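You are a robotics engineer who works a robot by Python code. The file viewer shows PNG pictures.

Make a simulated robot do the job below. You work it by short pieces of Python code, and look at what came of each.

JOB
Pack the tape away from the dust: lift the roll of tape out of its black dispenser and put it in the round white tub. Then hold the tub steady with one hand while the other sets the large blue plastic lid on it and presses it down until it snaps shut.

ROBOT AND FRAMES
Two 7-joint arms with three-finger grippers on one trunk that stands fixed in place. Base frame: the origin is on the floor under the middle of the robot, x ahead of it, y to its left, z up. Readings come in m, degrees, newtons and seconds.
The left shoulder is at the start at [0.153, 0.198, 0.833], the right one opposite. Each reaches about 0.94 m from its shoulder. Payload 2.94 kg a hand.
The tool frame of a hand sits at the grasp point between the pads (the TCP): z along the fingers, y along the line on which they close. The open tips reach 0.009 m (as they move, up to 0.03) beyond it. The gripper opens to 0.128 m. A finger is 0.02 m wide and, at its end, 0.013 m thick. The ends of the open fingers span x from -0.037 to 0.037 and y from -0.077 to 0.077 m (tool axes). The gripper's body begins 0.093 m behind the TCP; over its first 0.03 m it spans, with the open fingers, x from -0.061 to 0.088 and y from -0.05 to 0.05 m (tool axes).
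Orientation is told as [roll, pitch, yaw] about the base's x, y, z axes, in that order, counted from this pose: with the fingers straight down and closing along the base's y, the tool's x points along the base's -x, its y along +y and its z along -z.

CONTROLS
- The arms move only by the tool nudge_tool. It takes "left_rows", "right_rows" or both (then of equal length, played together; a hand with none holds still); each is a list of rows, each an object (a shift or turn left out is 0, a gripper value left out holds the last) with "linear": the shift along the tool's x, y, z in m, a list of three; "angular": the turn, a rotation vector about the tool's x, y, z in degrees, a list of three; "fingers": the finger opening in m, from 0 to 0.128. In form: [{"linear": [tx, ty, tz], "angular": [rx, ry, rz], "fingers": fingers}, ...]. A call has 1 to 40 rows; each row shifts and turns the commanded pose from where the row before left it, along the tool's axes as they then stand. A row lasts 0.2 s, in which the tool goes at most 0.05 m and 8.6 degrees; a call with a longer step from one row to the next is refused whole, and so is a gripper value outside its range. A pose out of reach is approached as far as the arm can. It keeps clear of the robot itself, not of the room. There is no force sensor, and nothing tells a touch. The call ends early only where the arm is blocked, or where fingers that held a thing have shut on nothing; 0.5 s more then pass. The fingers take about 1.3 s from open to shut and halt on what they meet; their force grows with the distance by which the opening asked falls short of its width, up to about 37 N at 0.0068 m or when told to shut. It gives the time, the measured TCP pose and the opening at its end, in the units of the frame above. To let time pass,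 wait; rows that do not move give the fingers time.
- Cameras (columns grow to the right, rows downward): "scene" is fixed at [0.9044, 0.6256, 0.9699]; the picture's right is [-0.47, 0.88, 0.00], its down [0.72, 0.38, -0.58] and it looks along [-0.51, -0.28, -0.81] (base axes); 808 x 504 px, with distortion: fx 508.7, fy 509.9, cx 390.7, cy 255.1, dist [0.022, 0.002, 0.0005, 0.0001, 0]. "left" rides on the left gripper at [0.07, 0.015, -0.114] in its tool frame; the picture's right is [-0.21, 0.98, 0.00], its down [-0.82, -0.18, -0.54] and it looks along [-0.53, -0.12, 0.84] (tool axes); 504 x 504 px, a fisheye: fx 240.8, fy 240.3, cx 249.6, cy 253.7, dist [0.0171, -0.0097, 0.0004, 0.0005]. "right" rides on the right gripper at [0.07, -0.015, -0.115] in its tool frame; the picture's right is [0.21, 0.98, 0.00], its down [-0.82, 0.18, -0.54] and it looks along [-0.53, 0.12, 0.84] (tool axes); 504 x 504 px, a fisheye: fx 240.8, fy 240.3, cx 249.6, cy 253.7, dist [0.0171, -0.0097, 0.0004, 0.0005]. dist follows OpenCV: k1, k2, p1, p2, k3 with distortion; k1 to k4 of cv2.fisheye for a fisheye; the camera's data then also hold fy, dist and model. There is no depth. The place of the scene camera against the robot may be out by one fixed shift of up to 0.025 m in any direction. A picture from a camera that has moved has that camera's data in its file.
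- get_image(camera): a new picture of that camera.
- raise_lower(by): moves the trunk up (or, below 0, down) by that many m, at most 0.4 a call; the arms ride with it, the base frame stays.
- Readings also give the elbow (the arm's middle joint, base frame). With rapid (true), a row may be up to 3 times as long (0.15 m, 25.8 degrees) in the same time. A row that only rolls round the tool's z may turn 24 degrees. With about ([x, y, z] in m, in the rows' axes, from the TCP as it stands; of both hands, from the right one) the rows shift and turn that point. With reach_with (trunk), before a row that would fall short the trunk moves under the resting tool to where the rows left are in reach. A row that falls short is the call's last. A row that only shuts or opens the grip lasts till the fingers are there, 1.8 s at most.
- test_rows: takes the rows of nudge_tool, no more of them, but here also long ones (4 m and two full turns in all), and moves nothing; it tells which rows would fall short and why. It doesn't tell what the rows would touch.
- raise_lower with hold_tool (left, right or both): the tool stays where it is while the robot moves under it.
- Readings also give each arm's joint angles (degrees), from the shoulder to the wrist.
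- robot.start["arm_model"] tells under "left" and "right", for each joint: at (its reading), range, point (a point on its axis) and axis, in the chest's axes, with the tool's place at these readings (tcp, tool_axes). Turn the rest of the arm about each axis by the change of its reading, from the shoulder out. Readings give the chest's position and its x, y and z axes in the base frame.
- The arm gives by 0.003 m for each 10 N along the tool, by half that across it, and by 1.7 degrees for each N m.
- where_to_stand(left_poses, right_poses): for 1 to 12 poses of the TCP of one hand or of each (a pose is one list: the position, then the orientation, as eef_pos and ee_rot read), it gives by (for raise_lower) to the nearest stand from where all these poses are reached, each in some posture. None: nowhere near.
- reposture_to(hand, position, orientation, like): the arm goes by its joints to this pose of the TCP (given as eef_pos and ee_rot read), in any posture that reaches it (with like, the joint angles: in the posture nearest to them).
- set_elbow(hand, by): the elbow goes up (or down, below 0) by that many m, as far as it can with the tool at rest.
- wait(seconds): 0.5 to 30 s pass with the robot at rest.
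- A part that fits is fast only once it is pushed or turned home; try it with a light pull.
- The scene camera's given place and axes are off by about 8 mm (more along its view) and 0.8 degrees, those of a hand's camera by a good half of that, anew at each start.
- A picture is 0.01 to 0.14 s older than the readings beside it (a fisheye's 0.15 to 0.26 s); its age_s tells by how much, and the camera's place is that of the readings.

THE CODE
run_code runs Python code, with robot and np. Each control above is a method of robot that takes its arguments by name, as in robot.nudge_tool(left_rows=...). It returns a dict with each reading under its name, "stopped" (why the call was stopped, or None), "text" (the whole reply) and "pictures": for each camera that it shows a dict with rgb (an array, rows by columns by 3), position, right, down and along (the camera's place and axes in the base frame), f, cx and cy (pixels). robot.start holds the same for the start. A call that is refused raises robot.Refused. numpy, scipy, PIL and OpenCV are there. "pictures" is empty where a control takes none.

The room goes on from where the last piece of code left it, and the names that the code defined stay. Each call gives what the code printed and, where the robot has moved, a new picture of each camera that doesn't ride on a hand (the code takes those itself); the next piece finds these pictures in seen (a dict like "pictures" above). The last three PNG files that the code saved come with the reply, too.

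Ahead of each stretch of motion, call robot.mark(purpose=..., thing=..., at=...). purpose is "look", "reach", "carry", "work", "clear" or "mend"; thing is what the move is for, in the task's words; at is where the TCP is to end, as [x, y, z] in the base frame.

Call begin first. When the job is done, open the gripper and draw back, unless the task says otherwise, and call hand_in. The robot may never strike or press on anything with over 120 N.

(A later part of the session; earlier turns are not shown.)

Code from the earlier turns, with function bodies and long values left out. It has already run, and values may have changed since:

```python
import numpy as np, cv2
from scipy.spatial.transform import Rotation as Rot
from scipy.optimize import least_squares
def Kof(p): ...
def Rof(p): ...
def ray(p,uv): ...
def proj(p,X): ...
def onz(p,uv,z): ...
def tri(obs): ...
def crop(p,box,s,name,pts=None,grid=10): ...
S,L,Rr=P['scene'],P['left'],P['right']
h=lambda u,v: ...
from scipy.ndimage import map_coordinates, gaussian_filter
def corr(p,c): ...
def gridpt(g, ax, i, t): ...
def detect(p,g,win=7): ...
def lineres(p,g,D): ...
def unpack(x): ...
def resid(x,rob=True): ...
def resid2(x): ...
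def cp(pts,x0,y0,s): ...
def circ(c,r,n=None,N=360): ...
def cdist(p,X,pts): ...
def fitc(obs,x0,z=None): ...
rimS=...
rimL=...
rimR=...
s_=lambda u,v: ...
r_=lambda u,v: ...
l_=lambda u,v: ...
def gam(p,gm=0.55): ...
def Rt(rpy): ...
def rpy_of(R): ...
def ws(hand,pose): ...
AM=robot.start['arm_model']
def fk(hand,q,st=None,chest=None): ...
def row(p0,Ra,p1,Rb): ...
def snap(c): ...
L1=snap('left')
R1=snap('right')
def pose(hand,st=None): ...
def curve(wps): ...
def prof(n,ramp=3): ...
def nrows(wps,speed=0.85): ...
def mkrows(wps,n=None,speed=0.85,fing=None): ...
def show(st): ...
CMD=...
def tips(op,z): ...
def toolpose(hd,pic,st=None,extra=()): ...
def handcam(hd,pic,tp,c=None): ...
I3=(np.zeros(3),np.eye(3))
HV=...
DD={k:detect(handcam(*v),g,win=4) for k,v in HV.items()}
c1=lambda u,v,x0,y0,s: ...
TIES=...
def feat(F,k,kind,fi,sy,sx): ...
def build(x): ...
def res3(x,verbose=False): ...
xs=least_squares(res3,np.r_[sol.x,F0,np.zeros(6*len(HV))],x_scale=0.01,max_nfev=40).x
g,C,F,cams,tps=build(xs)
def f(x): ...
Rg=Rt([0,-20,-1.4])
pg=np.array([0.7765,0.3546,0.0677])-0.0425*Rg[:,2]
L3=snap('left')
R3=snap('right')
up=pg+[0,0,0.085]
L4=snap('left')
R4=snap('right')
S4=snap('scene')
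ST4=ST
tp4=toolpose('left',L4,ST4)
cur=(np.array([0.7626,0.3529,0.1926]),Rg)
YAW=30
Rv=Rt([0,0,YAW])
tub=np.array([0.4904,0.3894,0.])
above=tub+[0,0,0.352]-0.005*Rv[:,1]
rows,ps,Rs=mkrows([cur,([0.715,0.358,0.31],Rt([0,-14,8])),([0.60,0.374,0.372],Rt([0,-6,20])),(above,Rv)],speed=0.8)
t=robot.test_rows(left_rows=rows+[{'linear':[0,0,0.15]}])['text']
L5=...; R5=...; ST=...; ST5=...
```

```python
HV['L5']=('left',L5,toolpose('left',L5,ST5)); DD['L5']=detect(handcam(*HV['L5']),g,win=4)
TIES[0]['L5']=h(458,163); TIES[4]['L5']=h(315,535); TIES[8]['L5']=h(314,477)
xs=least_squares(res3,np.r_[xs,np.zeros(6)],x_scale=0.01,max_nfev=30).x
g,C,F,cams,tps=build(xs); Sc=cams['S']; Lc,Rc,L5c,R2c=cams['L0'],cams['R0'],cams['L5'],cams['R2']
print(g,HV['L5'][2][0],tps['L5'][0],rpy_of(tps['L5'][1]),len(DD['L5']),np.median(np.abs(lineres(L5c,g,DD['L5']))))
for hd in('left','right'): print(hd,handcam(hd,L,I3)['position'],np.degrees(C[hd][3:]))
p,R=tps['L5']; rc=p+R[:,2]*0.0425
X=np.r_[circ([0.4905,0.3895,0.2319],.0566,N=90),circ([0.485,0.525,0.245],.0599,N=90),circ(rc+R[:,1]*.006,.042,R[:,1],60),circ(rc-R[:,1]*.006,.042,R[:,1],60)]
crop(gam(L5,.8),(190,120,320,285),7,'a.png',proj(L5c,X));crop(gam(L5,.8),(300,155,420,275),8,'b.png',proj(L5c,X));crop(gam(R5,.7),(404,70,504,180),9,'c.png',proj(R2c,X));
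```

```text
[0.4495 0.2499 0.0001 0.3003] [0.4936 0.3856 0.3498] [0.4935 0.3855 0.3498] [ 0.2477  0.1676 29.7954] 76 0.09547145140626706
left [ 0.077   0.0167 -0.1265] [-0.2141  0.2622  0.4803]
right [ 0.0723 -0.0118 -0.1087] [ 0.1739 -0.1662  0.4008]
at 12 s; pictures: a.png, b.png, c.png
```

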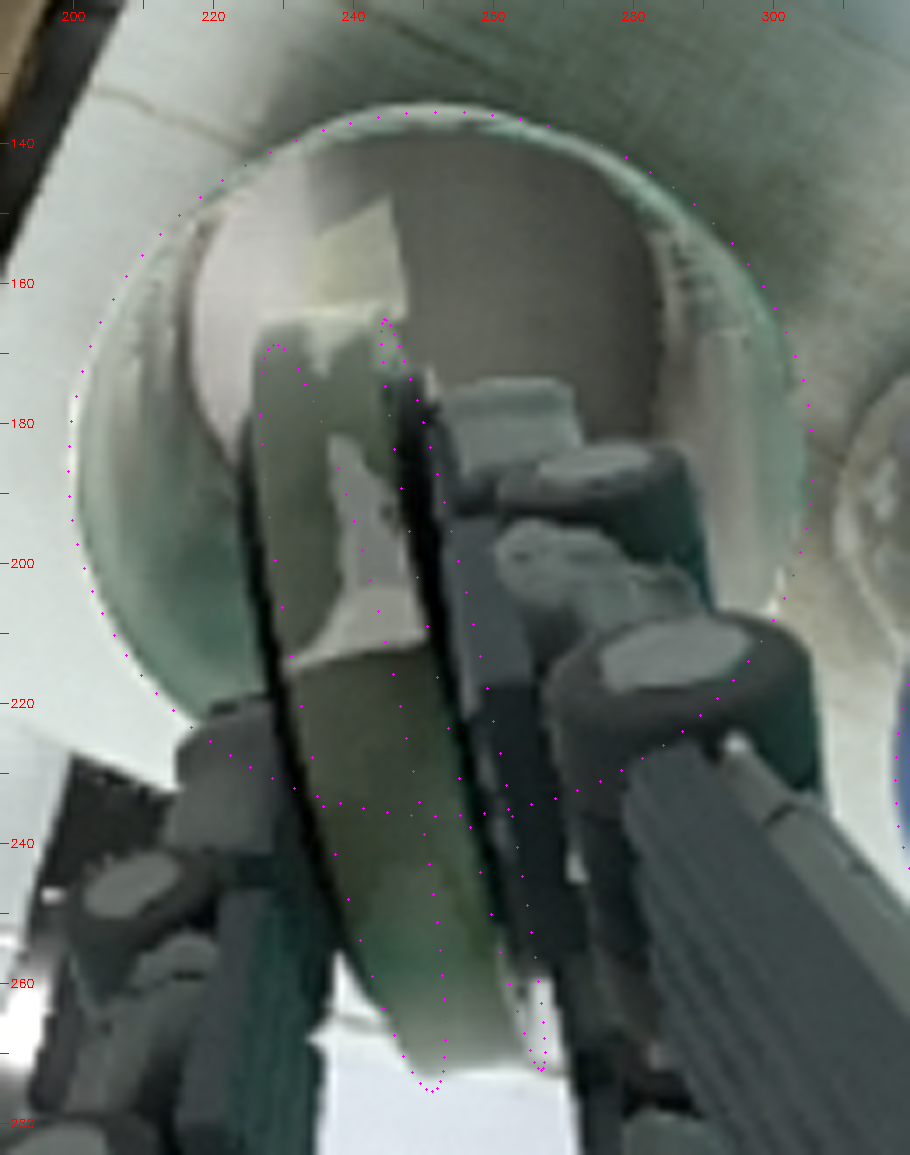

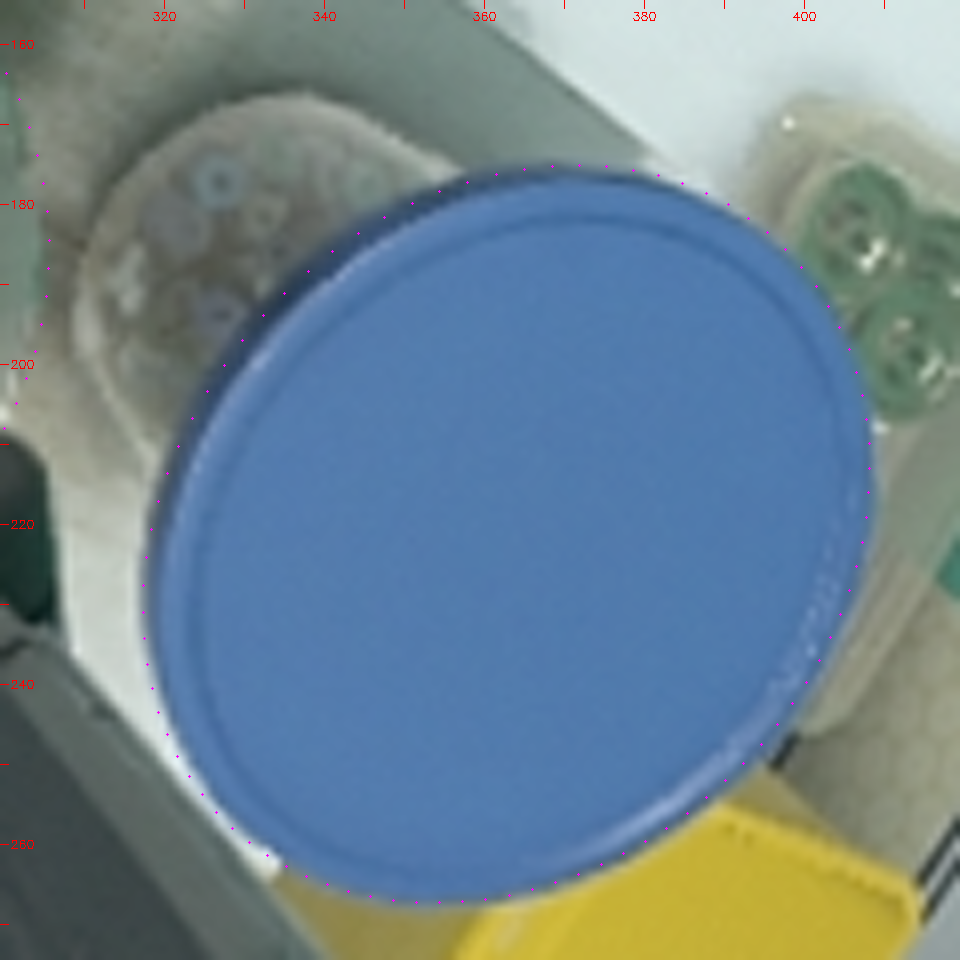

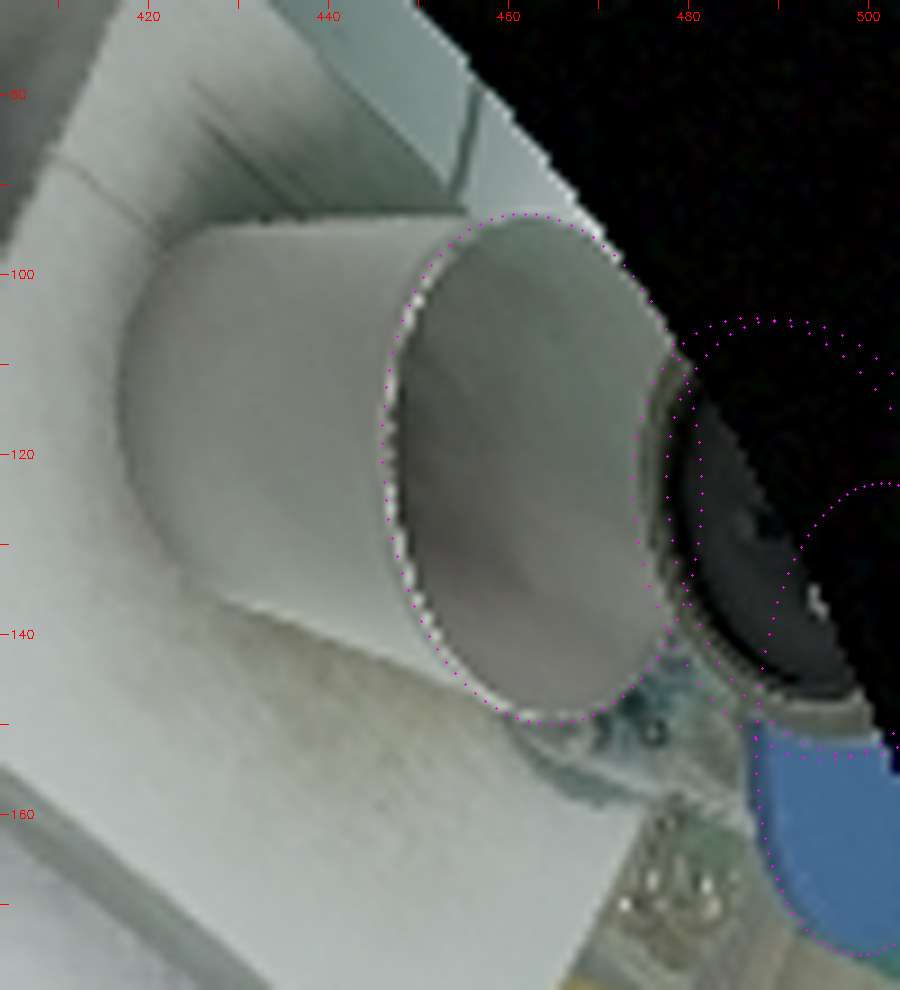

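```python
p,R=tps['L5']
for z in(0.275,0.26,0.245): print('tail',z,R.T@(onz(L5c,(245,148),z)-p))
rim5=cp([(76,470),(100,335),(180,218),(270,148),(350,112),(435,101),(520,114),(620,155),(730,243),(795,360),(811,460),(790,580),(95,590),(160,695)],190,120,7)
rimR2=cp([(385,430),(400,320),(445,245),(520,214),(590,240),(405,580),(470,692),(550,722),(630,692)],404,70,9)
print('rim',fitc([(Sc,rimS),(Lc,rimL),(Rc,rimR),(L5c,rim5),(R2c,rimR2)],[.49,.389,.23,.055]))
fS=cp([(335,335),(375,298),(445,283),(515,297),(555,330)],300,230,5)
fL=cp([(215,450),(240,505),(300,548),(360,558),(420,542),(452,518)],155,160,7)
f5=cp([(213,230),(192,310),(200,390),(232,455),(655,250),(665,320),(655,400)],190,120,7)
print('floor',fitc([(Sc,fS),(Lc,fL),(L5c,f5)],[.49,.389,.125,.047]))
from scipy.spatial import ConvexHull
def hull(p,X):
    uv=proj(p,X); v=ConvexHull(uv).vertices; return X[np.r_[v,v[0]]]
def lidpts(x,N=120): return np.r_[circ([x[0],x[1],x[2]],x[3],N=N),circ([x[0],x[1],x[2]-x[4]],x[3],N=N)]
def blue_edge(pic,cam,X,win=4,N=60):
    G=pic['rgb'].astype(float); uv=proj(cam,hull(cam,X)); c=uv.mean(0); out=[]
    for k in np.linspace(1,len(uv)-2,N).astype(int):
        d=uv[k+1]-uv[k-1]; n=np.array([-d[1],d[0]])/np.linalg.norm(d); n*=np.sign(n@(uv[k]-c))
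        s=np.arange(-win,win+.01,.1); pts=uv[k]+s[:,None]*n
        col=np.stack([map_coordinates(G[...,i],pts[:,::-1].T,order=1) for i in range(3)],1)
        b=(col[:,2]-col[:,1])/(col[:,2]+10)
        if b[0]<.18 or b[-1]>.07 or col[-1].sum()<60: continue
        j=np.where(b>0.13)[0].max(); gr=np.linalg.norm(np.gradient(gaussian_filter(col,(4,0)),axis=0),axis=1)
        lo,hi=max(j-10,0),min(j+15,len(s)); out.append(pts[lo+np.argmax(gr[lo:hi])])
    return np.array(out)
x0=np.array([.485,.525,.247,.059,.005])
obs=[(c_,blue_edge(pic,c_,lidpts(x0))) for pic,c_ in((S,Sc),(L,Lc),(L1,cams['L1']),(Rr,Rc),(R1,R2c),(L5,L5c))]
s=least_squares(lambda x:np.concatenate([cdist(c_,hull(c_,lidpts(x)),e) for c_,e in obs]),x0,x_scale=.001,loss='soft_l1',f_scale=.3); print('lid',s.x,np.abs(s.fun).mean(),[len(e) for _,e in obs]); LID=s.x
```

```text
tail 0.275 [0.0504 0.0084 0.075 ]
tail 0.26 [0.0484 0.0078 0.09  ]
tail 0.245 [0.0464 0.0072 0.105 ]
rim (array([0.4902, 0.3895, 0.2315, 0.0566]), np.float64(0.6011784684992217))
floor (array([0.4903, 0.3892, 0.1289, 0.0495]), np.float64(0.33244517302677157))
lid [0.4851 0.5254 0.2473 0.059  0.0069] 0.33702907421701284 [58, 60, 60, 41, 23, 60]
at 12 s; pictures: none, as the robot has not moved
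```

```python
tub=np.array([0.4902,0.3894,0.])
cur=(np.array([0.4935,0.3854,0.3503]),Rv)
fin=tub+[0,0,0.2088]-0.007*Rv[:,1]-0.002*Rv[:,0]
robot.mark(purpose='carry',thing='roll of tape',at=fin.tolist())
rows,ps,Rs=mkrows([cur,(tub+[0,0,0.315]-0.006*Rv[:,1]-0.004*Rv[:,0],Rv),(fin,Rv)],n=10)
ST=robot.nudge_tool(left_rows=rows); show(ST); CMD['left']=(fin,Rv); print(fin)
L6=snap('left');R6=snap('right');S6=snap('scene');ST6=ST; print(toolpose('left',L6)[0])
crop(gam(L6,.8),(100,60,400,360),3,'a.png',grid=0);crop(gam(R6,.7),(384,60,504,200),6,'b.png');crop(gam(S6,.8),(320,190,510,370),5,'c.png');
```

```text
stopped None t 14.7 chest [0.1521, -0.0014, 0.8047]
left [0.4953, 0.3827, 0.2126] [0.4, 0.2, 29.6] 0.0192 [35.2, 65.3, -16.5, 99.9, 53.2, -68.7, 57.7] [0.2219, 0.5057, 0.5916]
right [0.7032, 0.0149, 0.493] [0.0, 0.0, 0.0] 0.1279 [115.8, 44.8, -63.0, 87.9, -104.6, 94.8, -113.2] [0.5417, -0.279, 0.7114]
[0.4954 0.3843 0.2088]
[0.4944 0.386  0.2127]
at 15 s; pictures: scene, a.png, b.png, c.png
```

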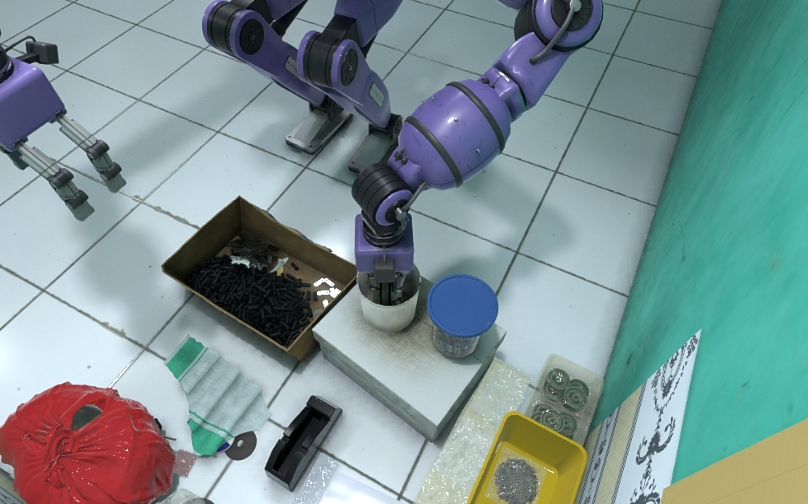

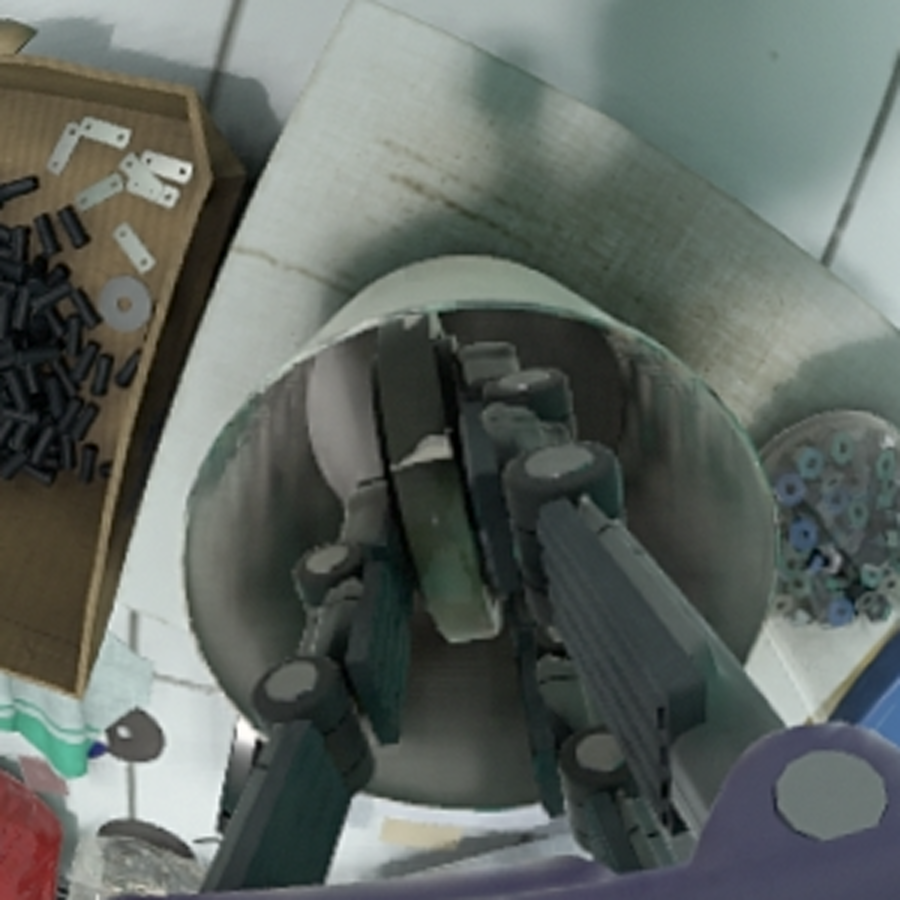

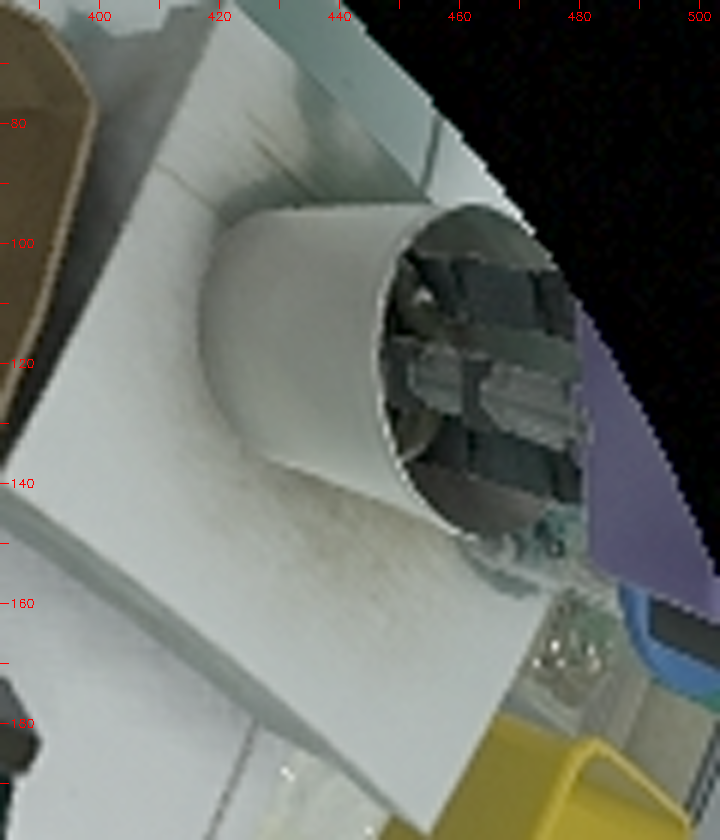

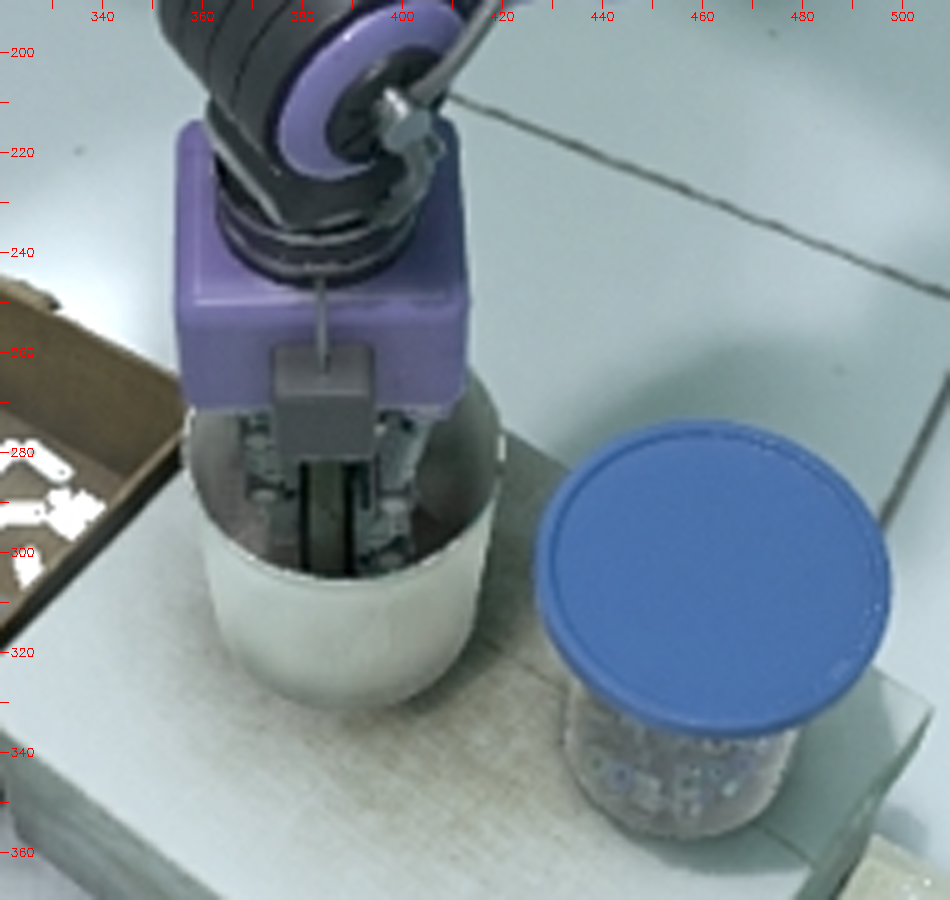

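```python
out=fin+[0,0,0.086]
robot.mark(purpose='clear',thing='roll of tape',at=out.tolist())
a=fin+[0,0,0.003]
rows=[{'linear':[0,0,-0.003],'fingers':0.032},{},{},{}]+mkrows([(a,Rv),(out,Rv)],n=5)[0]
ST=robot.nudge_tool(left_rows=rows); show(ST); CMD['left']=(out,Rv); print(out)
L7=snap('left');R7=snap('right');S7=snap('scene');ST7=ST; print(toolpose('left',L7)[0])
crop(gam(L7,.7),(100,60,400,360),3,'a.png',grid=0);crop(gam(R7,.7),(384,60,504,200),6,'b.png');crop(gam(S7,.8),(320,190,510,370),5,'c.png');
```

```text
stopped None t 16.9 chest [0.1525, -0.0011, 0.8048]
left [0.4922, 0.3823, 0.2939] [0.1, 0.2, 29.9] 0.0321 [29.9, 74.0, -8.8, 111.5, 59.8, -72.9, 63.2] [0.2133, 0.5315, 0.6445]
right [0.7035, 0.0151, 0.4925] [0.0, 0.1, 0.0] 0.1279 [115.8, 44.8, -63.0, 87.9, -104.6, 94.8, -113.2] [0.5417, -0.279, 0.7114]
[0.4954 0.3843 0.2948]
[0.4925 0.3842 0.2953]
at 17 s; pictures: scene, a.png, b.png, c.png
```

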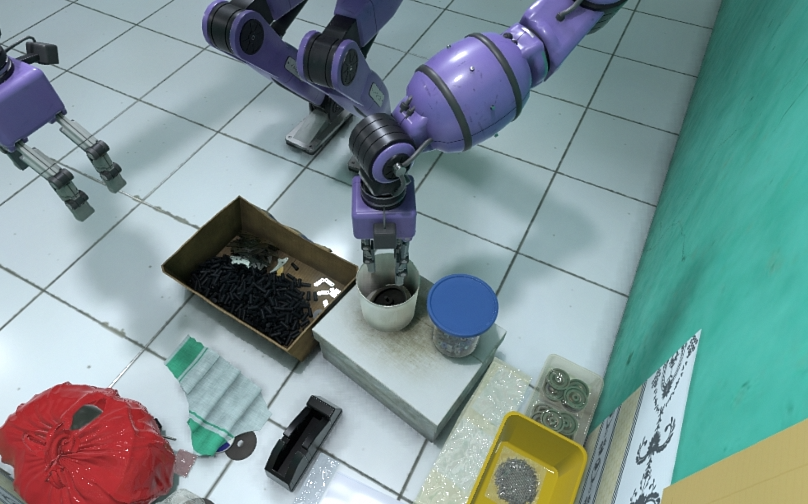

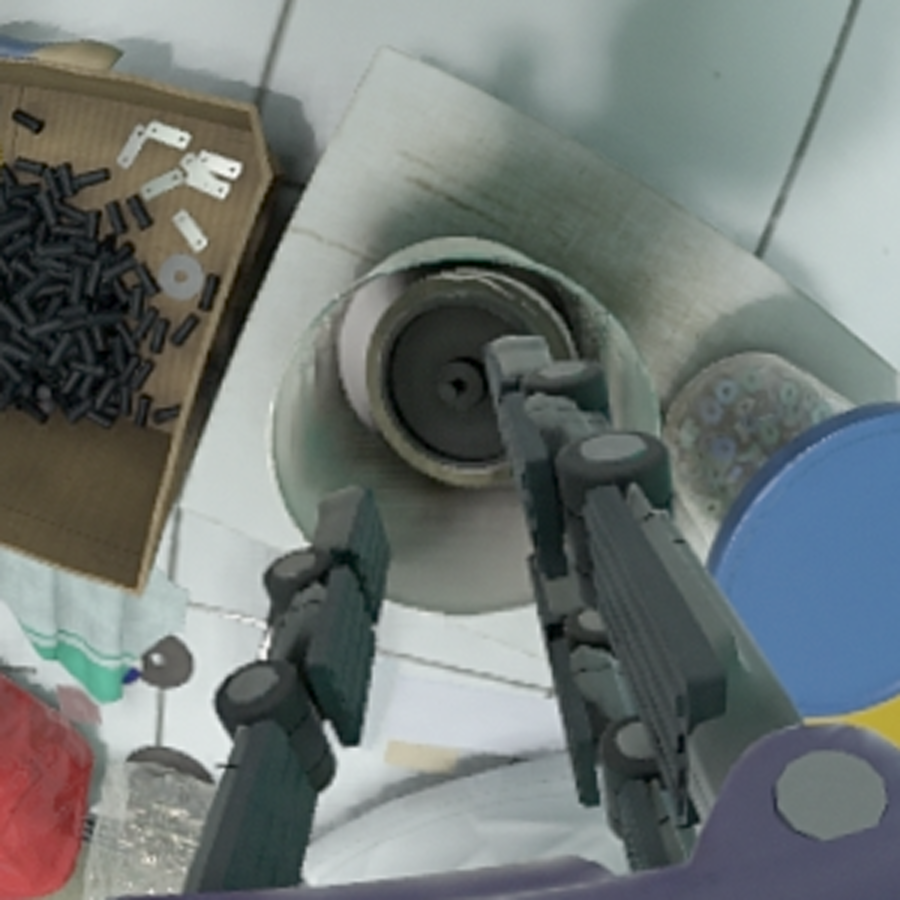

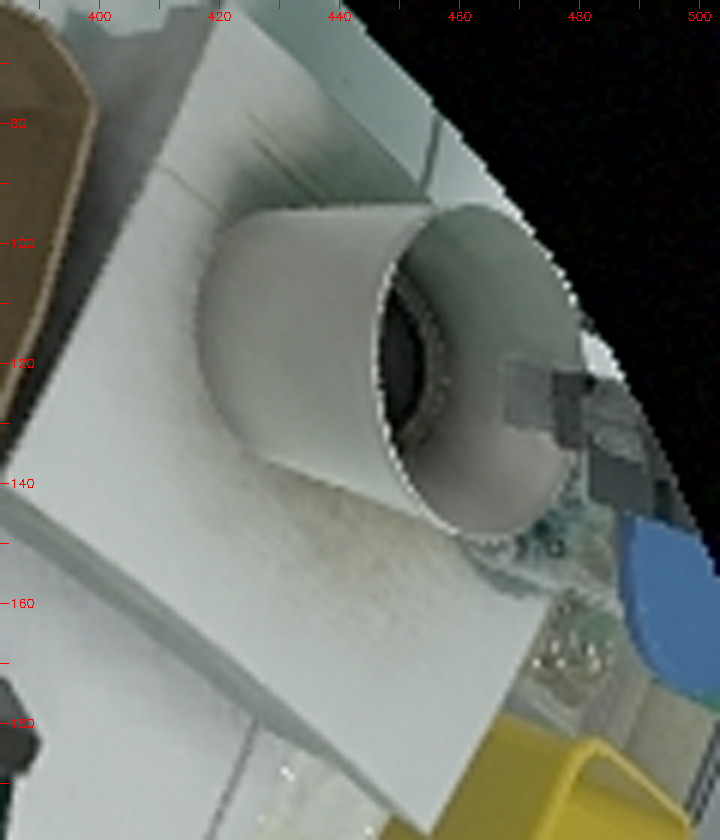

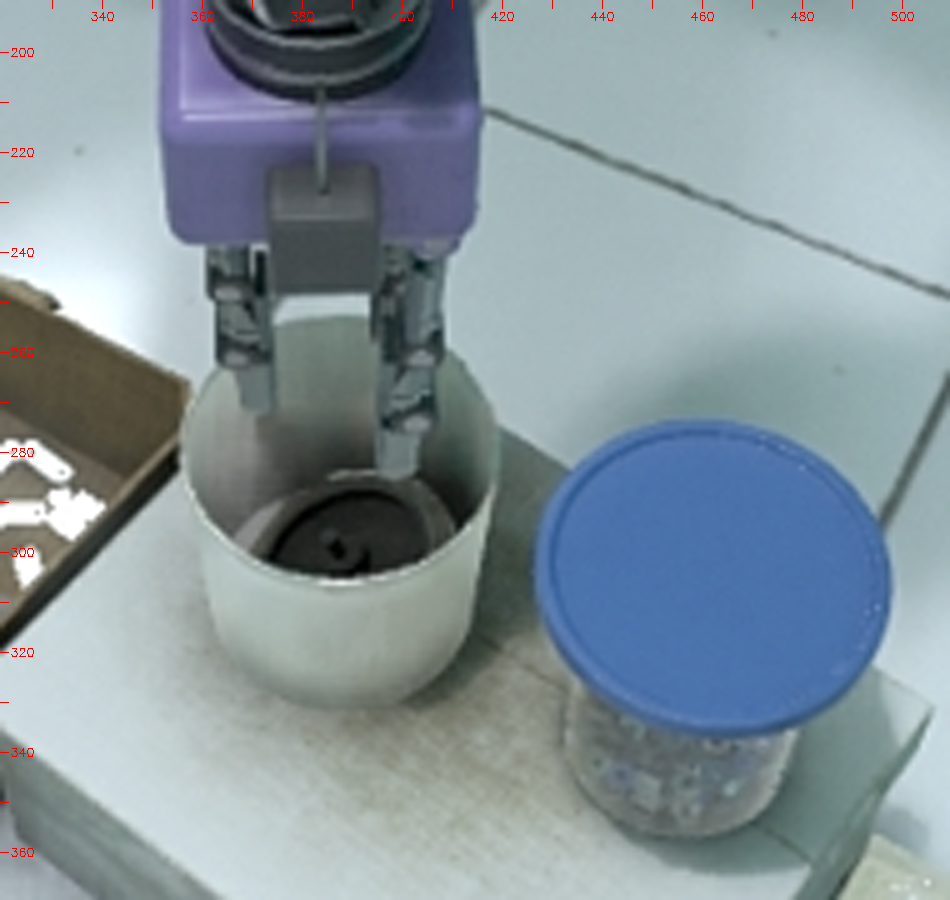

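```python
tub=np.array([0.4898,0.388,0.])
def Rhold(psi,dn,al=3.0):
    R=Rt([0,-(90-dn),psi]); u=np.array([np.cos(np.radians(psi)),np.sin(np.radians(psi)),0])
    return Rot.from_rotvec(-np.radians(al)*u).as_matrix()@R
def ik(hand,p,R,q0,w=0.002):
    rg=np.array(AM[hand]['range']); q0=np.clip(np.array(q0,float),rg[:,0]+1,rg[:,1]-1)
    def f(q):
        a,b,_=fk(hand,q); return np.r_[(a-p)*1000,np.degrees(cv2.Rodrigues(R.T@b)[0].ravel())*5,(q-q0)*w]
    s=least_squares(f,q0,bounds=(rg[:,0],rg[:,1])); return s.x,np.abs(s.fun[:6]).max()
qr=ST['right_joint angles']
for psi in (62,72):
    Rh=Rhold(psi,26); ph=tub+[0,0,0.172]; print(Rh[:,1])
    for back in (0.11,0):
        for q0 in (qr,[100,0,-40,50,-90,-30,-100],[80,0,-40,50,0,-30,0],[80,0,-40,50,90,-30,-90]):
            q,e=ik('right',ph-back*Rh[:,2],Rh,q0); print(psi,back,np.round(q),round(e,2),fk('right',q)[2][3])
    p0,Ra=pose('right'); prh=ph-0.11*Rh[:,2]
    for mid in (None,([0.60,0.20,0.40],Rt([0,-45,30])),([0.55,0.20,0.33],Rt([0,-25,60])),([0.62,0.24,0.38],Rt([0,-55,55]))):
        w=[(p0,Ra)]+([mid] if mid else [])+[(prh,Rh)]
        rows=mkrows(w)[0]+mkrows([(prh,Rh),(ph,Rh)])[0]
        print(len(rows),robot.test_rows(right_rows=rows)['text'])
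```

```text
[-0.8817  0.4688 -0.0523]
62 0.11 [  63.   16.  -63.   79. -164.   13. -172.] 53.91 [ 0.2963 -0.2083  0.435 ]
62 0.11 [  63.   16.  -63.   79. -164.   13. -172.] 53.91 [ 0.2963 -0.2083  0.435 ]
62 0.11 [ 47.   5. -49.  80.  -7. -15.   3.] 0.0 [ 0.185  -0.1713  0.4184]
62 0.11 [ 37.  -6. -33.  80.  30. -19. -54.] 0.0 [ 0.1189 -0.1197  0.4314]
62 0 [  76.   -7.  -63.   32. -164.   -8. -172.] 36.92 [ 0.3185 -0.0464  0.4764]
62 0 [  76.   -7.  -63.   32. -164.   -8. -172.] 36.92 [ 0.3185 -0.0464  0.4764]
62 0 [ 61. -12. -40.  43. -21.   1.  12.] 0.0 [ 0.2454 -0.0491  0.4541]
62 0 [ 65.  -8. -51.  43.  91.   5. -87.] 0.0 [ 0.2681 -0.0606  0.4539]
19 right hand would fall short: row 9, 10, 11, 12, 13, 14, 15 (row 9: joint 5 at its end (1 is at the shoulder); short by 0.017 m and 3.0 degrees; no clear posture reaches the last pose from here; with reach_with the robot looks for a place from which the rows are in reach)
20 right hand would fall short: row 9, 10, 11, 12, 13, 14, 15, 16, 17, 18, 19, 20 (row 9: the arm would meet the robot's body; short by 0.01 m and 2.0 degrees; no clear posture reaches the last pose from here; with reach_with the robot looks for a place from which the rows are in reach)
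22 right hand would fall short: row 14, 15, 16, 17, 18 (row 14: joint 5 at its end (1 is at the shoulder); short by 0.025 m and 6.0 degrees; no clear posture reaches the last pose from here; with reach_with the robot looks for a place from which the rows are in reach)
23 right hand would fall short: row 12, 13, 14, 15, 16, 17, 18, 19 (row 12: joint 5, 7 at its end (1 is at the shoulder); short by 0.008 m and 1.0 degrees; no clear posture reaches the last pose from here; with reach_with the robot looks for a place from which the rows are in reach)
[-0.9498  0.3086 -0.0523]
72 0.11 [  68.   19.  -68.   79. -164.   11. -172.] 20.67 [ 0.3255 -0.2164  0.4457]
72 0.11 [  68.   19.  -68.   79. -164.   11. -172.] 20.67 [ 0.3255 -0.2164  0.4457]
72 0.11 [ 56.  12. -53.  79.  27. -15. -23.] 0.0 [ 0.2469 -0.1985  0.423 ]
72 0.11 [ 50.   7. -44.  79.  40. -20. -46.] 0.0 [ 0.209  -0.1787  0.4189]
72 0 [  76.   -2.  -69.   40. -164.   -5. -172.] 9.4 [ 0.3306 -0.072   0.4703]
72 0 [  76.   -2.  -69.   40. -164.   -5. -172.] 9.4 [ 0.3306 -0.072   0.4703]
72 0 [ 73.  -3. -64.  43.  28.   3. -10.] 0.0 [ 0.3163 -0.0756  0.4631]
72 0 [  67.   -7.  -46.   42.   98.   -8. -101.] 0.0 [ 0.2796 -0.0636  0.4556]
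20 right hand would fall short: row 10, 11, 12, 13, 14, 15, 16 (row 10: joint 5 at its end (1 is at the shoulder); short by 0.012 m and 2.0 degrees; another posture of the arm reaches the last pose; with reach_with the robot looks for a place from which the rows are in reach)
21 right hand would fall short: row 10, 11, 12, 13, 14, 15, 16, 17, 18, 19, 20, 21 (row 10: the arm would meet the robot's body; short by 0.029 m and 5.0 degrees; another posture of the arm reaches the last pose; with reach_with the robot looks for a place from which the rows are in reach)
22 right hand would fall short: row 14, 15, 16, 17, 18 (row 14: joint 5 at its end (1 is at the shoulder); short by 0.013 m and 3.0 degrees; another posture of the arm reaches the last pose; with reach_with the robot looks for a place from which the rows are in reach)
23 right hand would fall short: row 12, 13, 14, 15, 16, 17, 18, 19, 21 (row 12: joint 5 at its end (1 is at the shoulder); short by 0.031 m and 6.0 degrees; another posture of the arm reaches the last pose; with reach_with the robot looks for a place from which the rows are in reach)
at 17 s; pictures: scene
```

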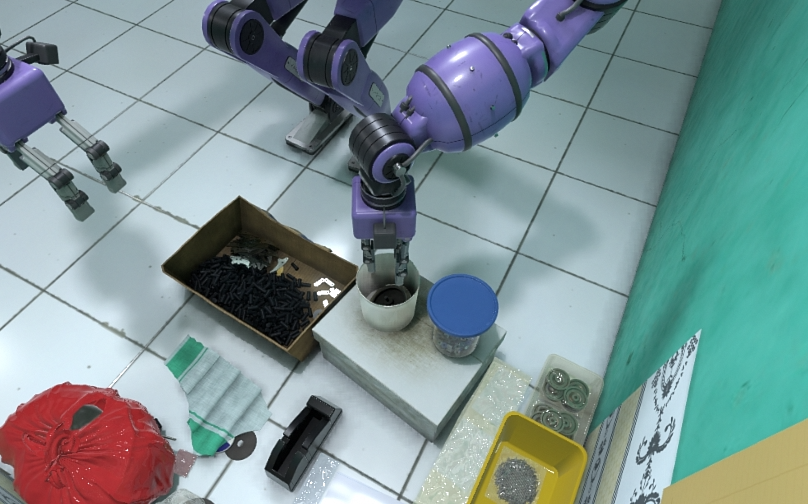

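```python
def Rhold2(psi,dn,al=3.0):
    return Rhold(psi,dn,-al)@np.diag([-1.,-1,1])
for psi,dn in ((65,16),(65,20),(72,20),(65,24)):
    Rh=Rhold2(psi,dn); ph=tub+[0,0,0.172]; print(psi,dn,Rh[:,1],rpy_of(Rh))
    for back in (0.11,0):
        for q0 in (qr,[80,0,-60,50,-20,-20,-150]):
            q,e=ik('right',ph-back*Rh[:,2],Rh,q0); print('  ',back,np.round(q),round(e,2),fk('right',q)[2][3])
    p0,Ra=pose('right'); prh=ph-0.11*Rh[:,2]
    w=[(p0,Ra),(prh,Rh)]
    rows=mkrows(w,speed=.97)[0]+mkrows([(prh,Rh),(ph,Rh)])[0]
    print(len(rows),robot.test_rows(right_rows=rows)['text'])
```

```text
65 16 [ 0.9051 -0.422  -0.0523] [ -10.7653   73.7284 -125.3436]
   0.11 [  61.   15.  -69.   70. -107.  -13.  -50.] 0.0 [ 0.2794 -0.204   0.43  ]
   0.11 [  50.    8.  -50.   70.  -35.    7. -141.] 0.0 [ 0.2086 -0.1825  0.4187]
   0 [  77.   -7.  -81.   28. -124.  -26.  -13.] 0.0 [ 0.318  -0.0463  0.4762]
   0 [  65.  -16.  -23.   28.  -44.   24. -155.] 0.0 [ 0.2603 -0.0261  0.4684]
22 every row is in reach
65 20 [ 0.9051 -0.422  -0.0523] [  -8.7117   69.7854 -123.1826]
   0.11 [ 59.  15. -64.  75. -65.  -8. -95.] 0.0 [ 0.2666 -0.2063  0.427 ]
   0.11 [  55.   12.  -57.   75.  -33.   -3. -135.] 0.0 [ 0.2383 -0.1986  0.4216]
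   0 [  76.   -4.  -77.   36. -118.  -18.  -24.] 0.0 [ 0.3213 -0.0634  0.4699]
   0 [  64.  -11.  -38.   36.  -33.   14. -151.] 0.0 [ 0.2629 -0.0473  0.4584]
22 right hand would fall short: row 16, 18 (row 16: the arm would meet the robot's body; short by 0.014 m and 4.0 degrees; another posture of the arm reaches the last pose; with reach_with the robot looks for a place from which the rows are in reach)
72 20 [ 0.9498 -0.3086 -0.0523] [  -8.7117   69.7854 -116.1826]
   0.11 [ 66.  18. -69.  73. -93.  -3. -61.] 0.0 [ 0.3119 -0.2159  0.4405]
   0.11 [  63.   17.  -65.   73.  -13.    0. -145.] 0.0 [ 0.2956 -0.2136  0.435 ]
   0 [  81.   -3.  -86.   34. -130.  -19.   -4.] 0.0 [ 0.346  -0.0615  0.4819]
   0 [  71.   -7.  -52.   34.  -25.   16. -145.] 0.0 [ 0.2996 -0.0581  0.464 ]
22 right hand would fall short: row 19 (row 19: the arm would meet the robot's body; short by 0.009 m and 0.0 degrees; another posture of the arm reaches the last pose; with reach_with the robot looks for a place from which the rows are in reach)
65 24 [ 0.9051 -0.422  -0.0523] [  -7.3421   65.8242 -121.7043]
   0.11 [  45.    3.  -40.   78. -137.   17.  -49.] 0.0 [ 0.17   -0.1596  0.4197]
   0.11 [  59.   15.  -62.   79.  -22.  -12. -140.] 0.0 [ 0.2657 -0.2062  0.4268]
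   0 [  72.   -4.  -65.   41. -119.   -8.  -36.] 0.0 [ 0.3062 -0.0714  0.4609]
   0 [  65.   -8.  -46.   41.  -37.    5. -138.] 0.0 [ 0.2713 -0.0604  0.4548]
22 right hand would fall short: row 16, 20, 21, 22 (row 16: the arm would meet the robot's body; short by 0.017 m and 5.0 degrees; another posture of the arm reaches the last pose; with reach_with the robot looks for a place from which the rows are in reach)
at 17 s; pictures: scene
```

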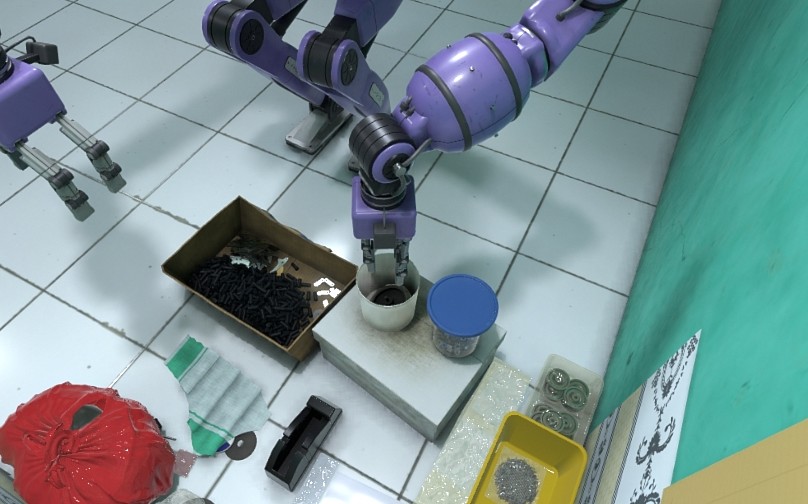

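```python
lidc=np.array([LID[0],LID[1],0.])
def seq(psi,dn,lyaw,rise=0.06,back=0.10,mid=None):
    Rh=Rhold2(psi,dn); ph=tub+[0,0,0.172]; u=np.array([np.cos(np.radians(psi)),np.sin(np.radians(psi)),0]); prh=ph-back*u+[0,0,rise]
    Rl=Rt([0,0,lyaw]); al=lidc+[0,0,0.295]
    wr=[pose('right')]+([mid] if mid else [])+[(prh,Rh)]; n=nrows(wr,.95)
    rr=mkrows(wr,n)[0]; ll=mkrows([pose('left'),(al,Rl)],n)[0]
    rr+=mkrows([(prh,Rh),(ph,Rh)],5)[0]; ll+=mkrows([(al,Rl),(lidc+[0,0,.25],Rl)],5)[0]
    pts=[lidc+[0,0,.25],lidc+[0,0,.275],tub+[0,0,.27],tub+[0,0,.25],tub+[0,0,.237],tub+[0,0,.22]]
    ll+=[row(a,Rl,b,Rl) for a,b in zip(pts,pts[1:])]; rr+=[{}]*5; ll[0]['fingers']=.128
    return n,robot.test_rows(left_rows=ll,right_rows=rr)['text']
for a in [(65,16,65),(65,18,65),(70,18,65),(65,20,60),(70,20,65,0.08,0.09),(65,18,60,0.08,0.09),(75,18,65,0.08,0.09)]:
    print(a,seq(*a))
```

```text
(65, 16, 65) (19, "right hand would fall short: row 17, 18, 19, 20, 21, 22, 23, 24, 25, 26, 27, 28, 29 (row 17: the arm would meet the robot's body; short by 0.013 m and 4.0 degrees; another posture of the arm reaches the last pose; with reach_with the robot looks for a place from which the rows are in reach)")
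(65, 18, 65) (19, "right hand would fall short: row 17, 18, 19, 20, 21, 22, 23, 24, 25, 26, 27, 28, 29 (row 17: the arm would meet the robot's body; short by 0.017 m and 5.0 degrees; another posture of the arm reaches the last pose; with reach_with the robot looks for a place from which the rows are in reach)")
(70, 18, 65) (18, 'every row is in reach')
(65, 20, 60) (19, "right hand would fall short: row 17, 18, 19, 20, 21, 22, 23, 24, 25, 26, 27, 28, 29 (row 17: the arm would meet the robot's body; short by 0.015 m and 4.0 degrees; another posture of the arm reaches the last pose; with reach_with the robot looks for a place from which the rows are in reach)")
(70, 20, 65, 0.08, 0.09) (18, "right hand would fall short: row 17 (row 17: the arm would meet the robot's body; short by 0.014 m and 4.0 degrees; another posture of the arm reaches the last pose; with reach_with the robot looks for a place from which the rows are in reach)")
(65, 18, 60, 0.08, 0.09) (19, "right hand would fall short: row 17, 18, 19, 20, 21, 22, 23, 24, 25, 26, 27, 28, 29 (row 17: the arm would meet the robot's body; short by 0.016 m and 5.0 degrees; another posture of the arm reaches the last pose; with reach_with the robot looks for a place from which the rows are in reach)")
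(75, 18, 65, 0.08, 0.09) (18, "right hand would fall short: row 20 (row 20: the arm would meet the robot's body; short by 0.007 m and 0.0 degrees; another posture of the arm reaches the last pose; with reach_with the robot looks for a place from which the rows are in reach)")
at 17 s; pictures: scene
```

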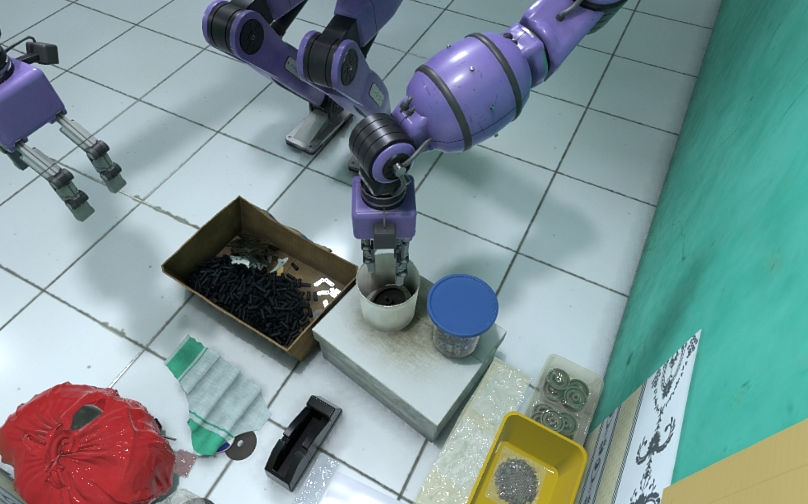

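```python
import re
def short(t): 
    return 'ok' if 'every row' in t else re.sub(r'; (another|with reach|no clear).*','',t).replace('hand would fall short: ','').replace("the arm would meet the robot's",'')[:130]
for psi in (70,75,80,85):
    for dn in (16,20):
        for rise,back in ((0.03,0.085),(0.06,0.085)):
            n,t=seq(psi,dn,65,rise,back); print(psi,dn,rise,back,n,short(t))
```

```text
70 16 0.03 0.085 18 right row 16 (row 16:  body; short by 0.004 m and 1.0 degrees
70 16 0.06 0.085 18 right row 18 (row 18:  body; short by 0.01 m and 2.0 degrees
70 20 0.03 0.085 18 ok
70 20 0.06 0.085 18 right row 17 (row 17:  body; short by 0.009 m and 2.0 degrees
75 16 0.03 0.085 18 right row 17 (row 17:  body; short by 0.018 m and 5.0 degrees
75 16 0.06 0.085 18 right row 17 (row 17:  body; short by 0.007 m and 2.0 degrees
75 20 0.03 0.085 18 right row 17 (row 17:  body; short by 0.005 m and 1.0 degrees
75 20 0.06 0.085 18 right row 21 (row 21:  body; short by 0.035 m and 0.0 degrees
80 16 0.03 0.085 17 right row 16 (row 16:  body; short by 0.008 m and 2.0 degrees
80 16 0.06 0.085 17 right row 17 (row 17:  body; short by 0.008 m and 2.0 degrees
80 20 0.03 0.085 17 right row 17 (row 17:  body; short by 0.007 m and 2.0 degrees
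80 20 0.06 0.085 17 right row 19 (row 19:  body; short by 0.011 m and 0.0 degrees
85 16 0.03 0.085 17 right row 17, 22, 23, 24, 25, 26, 27 (row 17:  body; short by 0.007 m and 2.0 degrees
85 16 0.06 0.085 17 right row 19, 22, 23, 24, 25, 26, 27 (row 19:  body; short by 0.012 m and 0.0 degrees
85 20 0.03 0.085 17 ok
85 20 0.06 0.085 17 right row 20 (row 20:  body; short by 0.021 m and 0.0 degrees
at 17 s; pictures: scene
```

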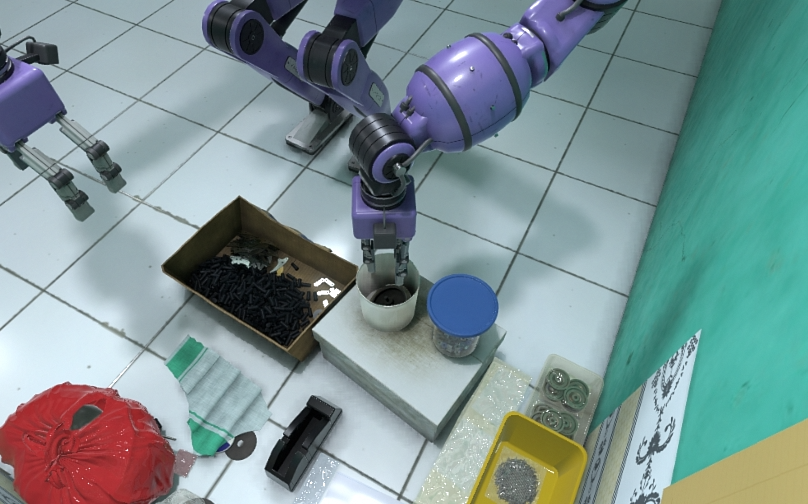

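```python
def uvec(a): return np.array([np.cos(np.radians(a)),np.sin(np.radians(a)),0])
def seq2(psi,dn,ppsi,pdn,mpsi,mdn,mp=(0.56,0.23,0.33),rise=0.04,back=0.09,lyaw=65,ret=False):
    Rh=Rhold2(psi,dn); ph=tub+[0,0,0.172]; prh=ph-back*uvec(ppsi)+[0,0,rise]; Rp=Rhold2(ppsi,pdn)
    Rl=Rt([0,0,lyaw]); al=lidc+[0,0,0.295]
    wr=[pose('right')]+([(mp,Rhold2(mpsi,mdn,-10))] if mpsi else [])+[(prh,Rp)]; n=nrows(wr,.95)
    rr,ps,Rs=mkrows(wr,n); ll=mkrows([pose('left'),(al,Rl)],n)[0]
    if ret: return wr,n,ps,Rs
    rr+=mkrows([(prh,Rp),(ph,Rh)],6)[0]; ll+=mkrows([(al,Rl),(lidc+[0,0,.25],Rl)],6)[0]
    pts=[lidc+[0,0,.25],lidc+[0,0,.275],tub+[0,0,.27],tub+[0,0,.25],tub+[0,0,.237],tub+[0,0,.22]]
    ll+=[row(a,Rl,b,Rl) for a,b in zip(pts,pts[1:])]; rr+=[{}]*5; ll[0]['fingers']=.128
    return n,short(robot.test_rows(left_rows=ll,right_rows=rr)['text'])
for psi in (70,76):
    for ppsi,pdn in ((psi,8),(psi+6,10),(psi+12,14)):
        for m in ((0,0),(95,30),(100,15)):
            print(psi,ppsi,pdn,m,seq2(psi,18,ppsi,pdn,*m))
```

```text
70 70 8 (0, 0) (19, 'right row 17, 19, 20, 21, 22, 23, 24, 25, 26, 27, 28, 29, 30 (row 17:  body; short by 0.026 m and 7.0 degrees')
70 70 8 (95, 30) (19, 'right row 17, 19, 20, 21 (row 17:  body; short by 0.017 m and 3.0 degrees')
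70 70 8 (100, 15) (19, 'right row 17, 19, 20, 21, 22, 23, 24, 25, 26, 27, 28, 29, 30 (row 17:  body; short by 0.025 m and 5.0 degrees')
70 76 10 (0, 0) (18, 'right row 16 (row 16:  body; short by 0.009 m and 3.0 degrees')
70 76 10 (95, 30) (18, 'right row 17 (row 17:  body; short by 0.028 m and 5.0 degrees')
70 76 10 (100, 15) (19, 'right row 18 (row 18:  body; short by 0.03 m and 4.0 degrees')
70 82 14 (0, 0) (17, 'right row 16 (row 16:  body; short by 0.005 m and 1.0 degrees')
70 82 14 (95, 30) (18, 'right row 18 (row 18:  body; short by 0.014 m and 2.0 degrees')
70 82 14 (100, 15) (19, 'right row 19 (row 19:  body; short by 0.007 m and 1.0 degrees')
76 76 8 (0, 0) (18, 'right row 16 (row 16:  body; short by 0.014 m and 4.0 degrees')
76 76 8 (95, 30) (18, 'right row 16 (row 16:  body; short by 0.004 m and 1.0 degrees')
76 76 8 (100, 15) (19, 'right row 17 (row 17:  body; short by 0.009 m and 1.0 degrees')
76 82 10 (0, 0) (18, 'right row 17 (row 17:  body; short by 0.013 m and 4.0 degrees')
76 82 10 (95, 30) (18, 'right row 17 (row 17:  body; short by 0.01 m and 1.0 degrees')
76 82 10 (100, 15) (19, 'right row 18 (row 18:  body; short by 0.01 m and 1.0 degrees')
76 88 14 (0, 0) (17, 'right row 19 (row 19:  body; short by 0.018 m and 2.0 degrees')
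76 88 14 (95, 30) (18, 'right row 20 (row 20:  body; short by 0.008 m and 1.0 degrees')
76 88 14 (100, 15) (19, 'right row 22 (row 22:  body; short by 0.016 m and 2.0 degrees')
at 17 s; pictures: scene
```

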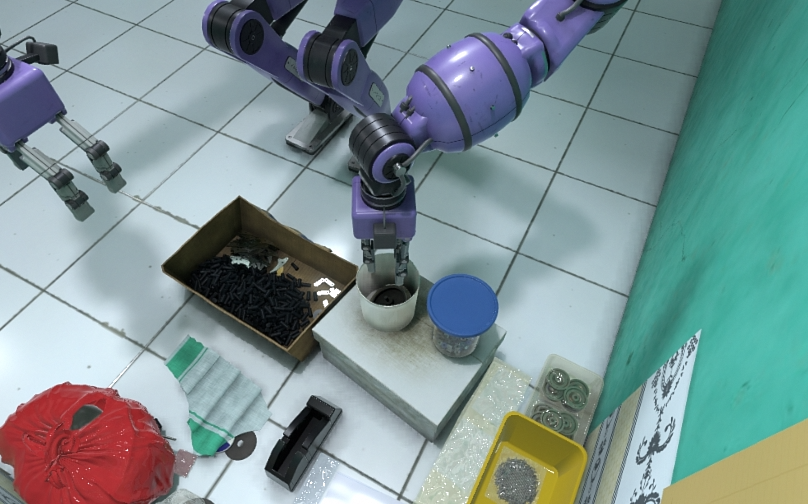

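```python
for uv,ys in(((247,33),(-0.09,-0.07,-0.05)),((348,63),(0.12,0.14,0.16))):
    d=ray(Sc,uv)
    for y in ys: print(Sc['position']+d*(y-Sc['position'][1])/d[1])
print(onz(Sc,(300,148),0.01),onz(Sc,(364,172),0.01))
# swivel family at the hold and the pre-grasp
def family(p,R):
    out=[]
    for j3 in(-40,-55,-70,-85,-100):
        def f(q):
            a,b,_=fk('right',q); return np.r_[(a-p)*1000,np.degrees(cv2.Rodrigues(R.T@b)[0].ravel())*5,q[2]-j3]
        s=least_squares(f,[70,5,j3,60,-90,10,-80]); pts=fk('right',s.x)[2]; print('   ',np.round(s.x),round(np.abs(s.fun).max(),2),pts[3],pts[5])
for psi,dn in((70,18),(78,18)):
    Rh=Rhold2(psi,dn); ph=tub+[0,0,0.172]
    print(psi,dn,'hold');family(ph,Rh); print('pre'); family(ph-0.09*uvec(psi)+[0,0,.04],Rh)
```

```text
[ 0.2019 -0.09    0.4005]
[ 0.222  -0.07    0.4167]
[ 0.242  -0.05    0.4329]
[0.1592 0.12   0.3741]
[0.1893 0.14   0.3982]
[0.2194 0.16   0.4222]
[ 0.1031 -0.0976  0.01  ] [0.0996 0.1039 0.01  ]
70 18 hold
    [  68.  -10.  -40.   31.  -35.   20. -147.] 0.0 [ 0.2824 -0.0456  0.4642] [0.416  0.174  0.2455]
    [  71.   -7.  -55.   31.   -6.   19. -160.] 0.0 [ 0.2998 -0.0535  0.4661] [0.416  0.174  0.2455]
    [  75.   -5.  -70.   31.   25.   19. -175.] 0.0 [ 0.3185 -0.0569  0.4715] [0.416  0.174  0.2455]
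    [  80.   -4.  -85.   31.   52.   22. -186.] 0.0 [ 0.3365 -0.0553  0.4801] [0.416  0.174  0.2455]
    [  85.   -5. -100.   31.   73.   27. -192.] 0.0 [ 0.352  -0.0486  0.491 ] [0.416  0.174  0.2455]
pre
    [ 49.   4. -40.  70. -93.  17. -90.] 0.0 [ 0.2011 -0.1595  0.4199] [0.3852 0.0894 0.2855]
    [  57.   11.  -55.   71.  -68.    5. -100.] 0.0 [ 0.2537 -0.1887  0.4243] [0.3852 0.0894 0.2855]
    [  66.   16.  -70.   71. -102.   -7.  -51.] 0.0 [ 0.3086 -0.2013  0.4388] [0.3852 0.0894 0.2855]
    [ 75.  18. -85.  71. -85. -18. -55.] 0.0 [ 0.3604 -0.1977  0.4611] [0.3852 0.0894 0.2855]
    [  85.   18. -100.   71.  -75.  -29.  -50.] 0.0 [ 0.4054 -0.1791  0.489 ] [0.3852 0.0894 0.2855]
78 18 hold
    [  73.  -10.  -40.   24.  -45.   28. -137.] 0.0 [ 0.3087 -0.0377  0.4768] [0.4465 0.1658 0.2455]
    [  76.   -8.  -55.   25.  -23.   26. -144.] 0.0 [ 0.3204 -0.0429  0.4788] [0.4465 0.1658 0.2455]
    [  79.   -6.  -70.   25.    1.   25. -152.] 0.0 [ 0.3328 -0.0452  0.4832] [0.4465 0.1658 0.2455]
    [  82.   -6.  -85.   25.   25.   26. -161.] 0.0 [ 0.3448 -0.044   0.4895] [0.4465 0.1658 0.2455]
    [  86.   -6. -100.   25.   48.   28. -168.] 0.0 [ 0.355  -0.0394  0.4974] [0.4465 0.1658 0.2455]
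pre
    [ 55.   6. -40.  67. -88.  25. -93.] 0.0 [ 0.2384 -0.1654  0.423 ] [0.4278 0.0777 0.2855]
    [  62.   13.  -55.   67.  -67.   14. -100.] 0.0 [ 0.2863 -0.1915  0.4318] [0.4278 0.0777 0.2855]
    [  70.   17.  -70.   68.   -8.    8. -144.] 0.0 [ 0.3358 -0.2026  0.4495] [0.4278 0.0777 0.2855]
    [  79.   19.  -85.   68. -120.  -13.  -19.] 0.0 [ 0.3822 -0.1989  0.4734] [0.4278 0.0777 0.2855]
    [  88.   19. -100.   68.  -96.  -22.  -29.] 0.0 [ 0.4222 -0.1815  0.5015] [0.4278 0.0777 0.2855]
at 17 s; pictures: none, as the robot has not moved
```

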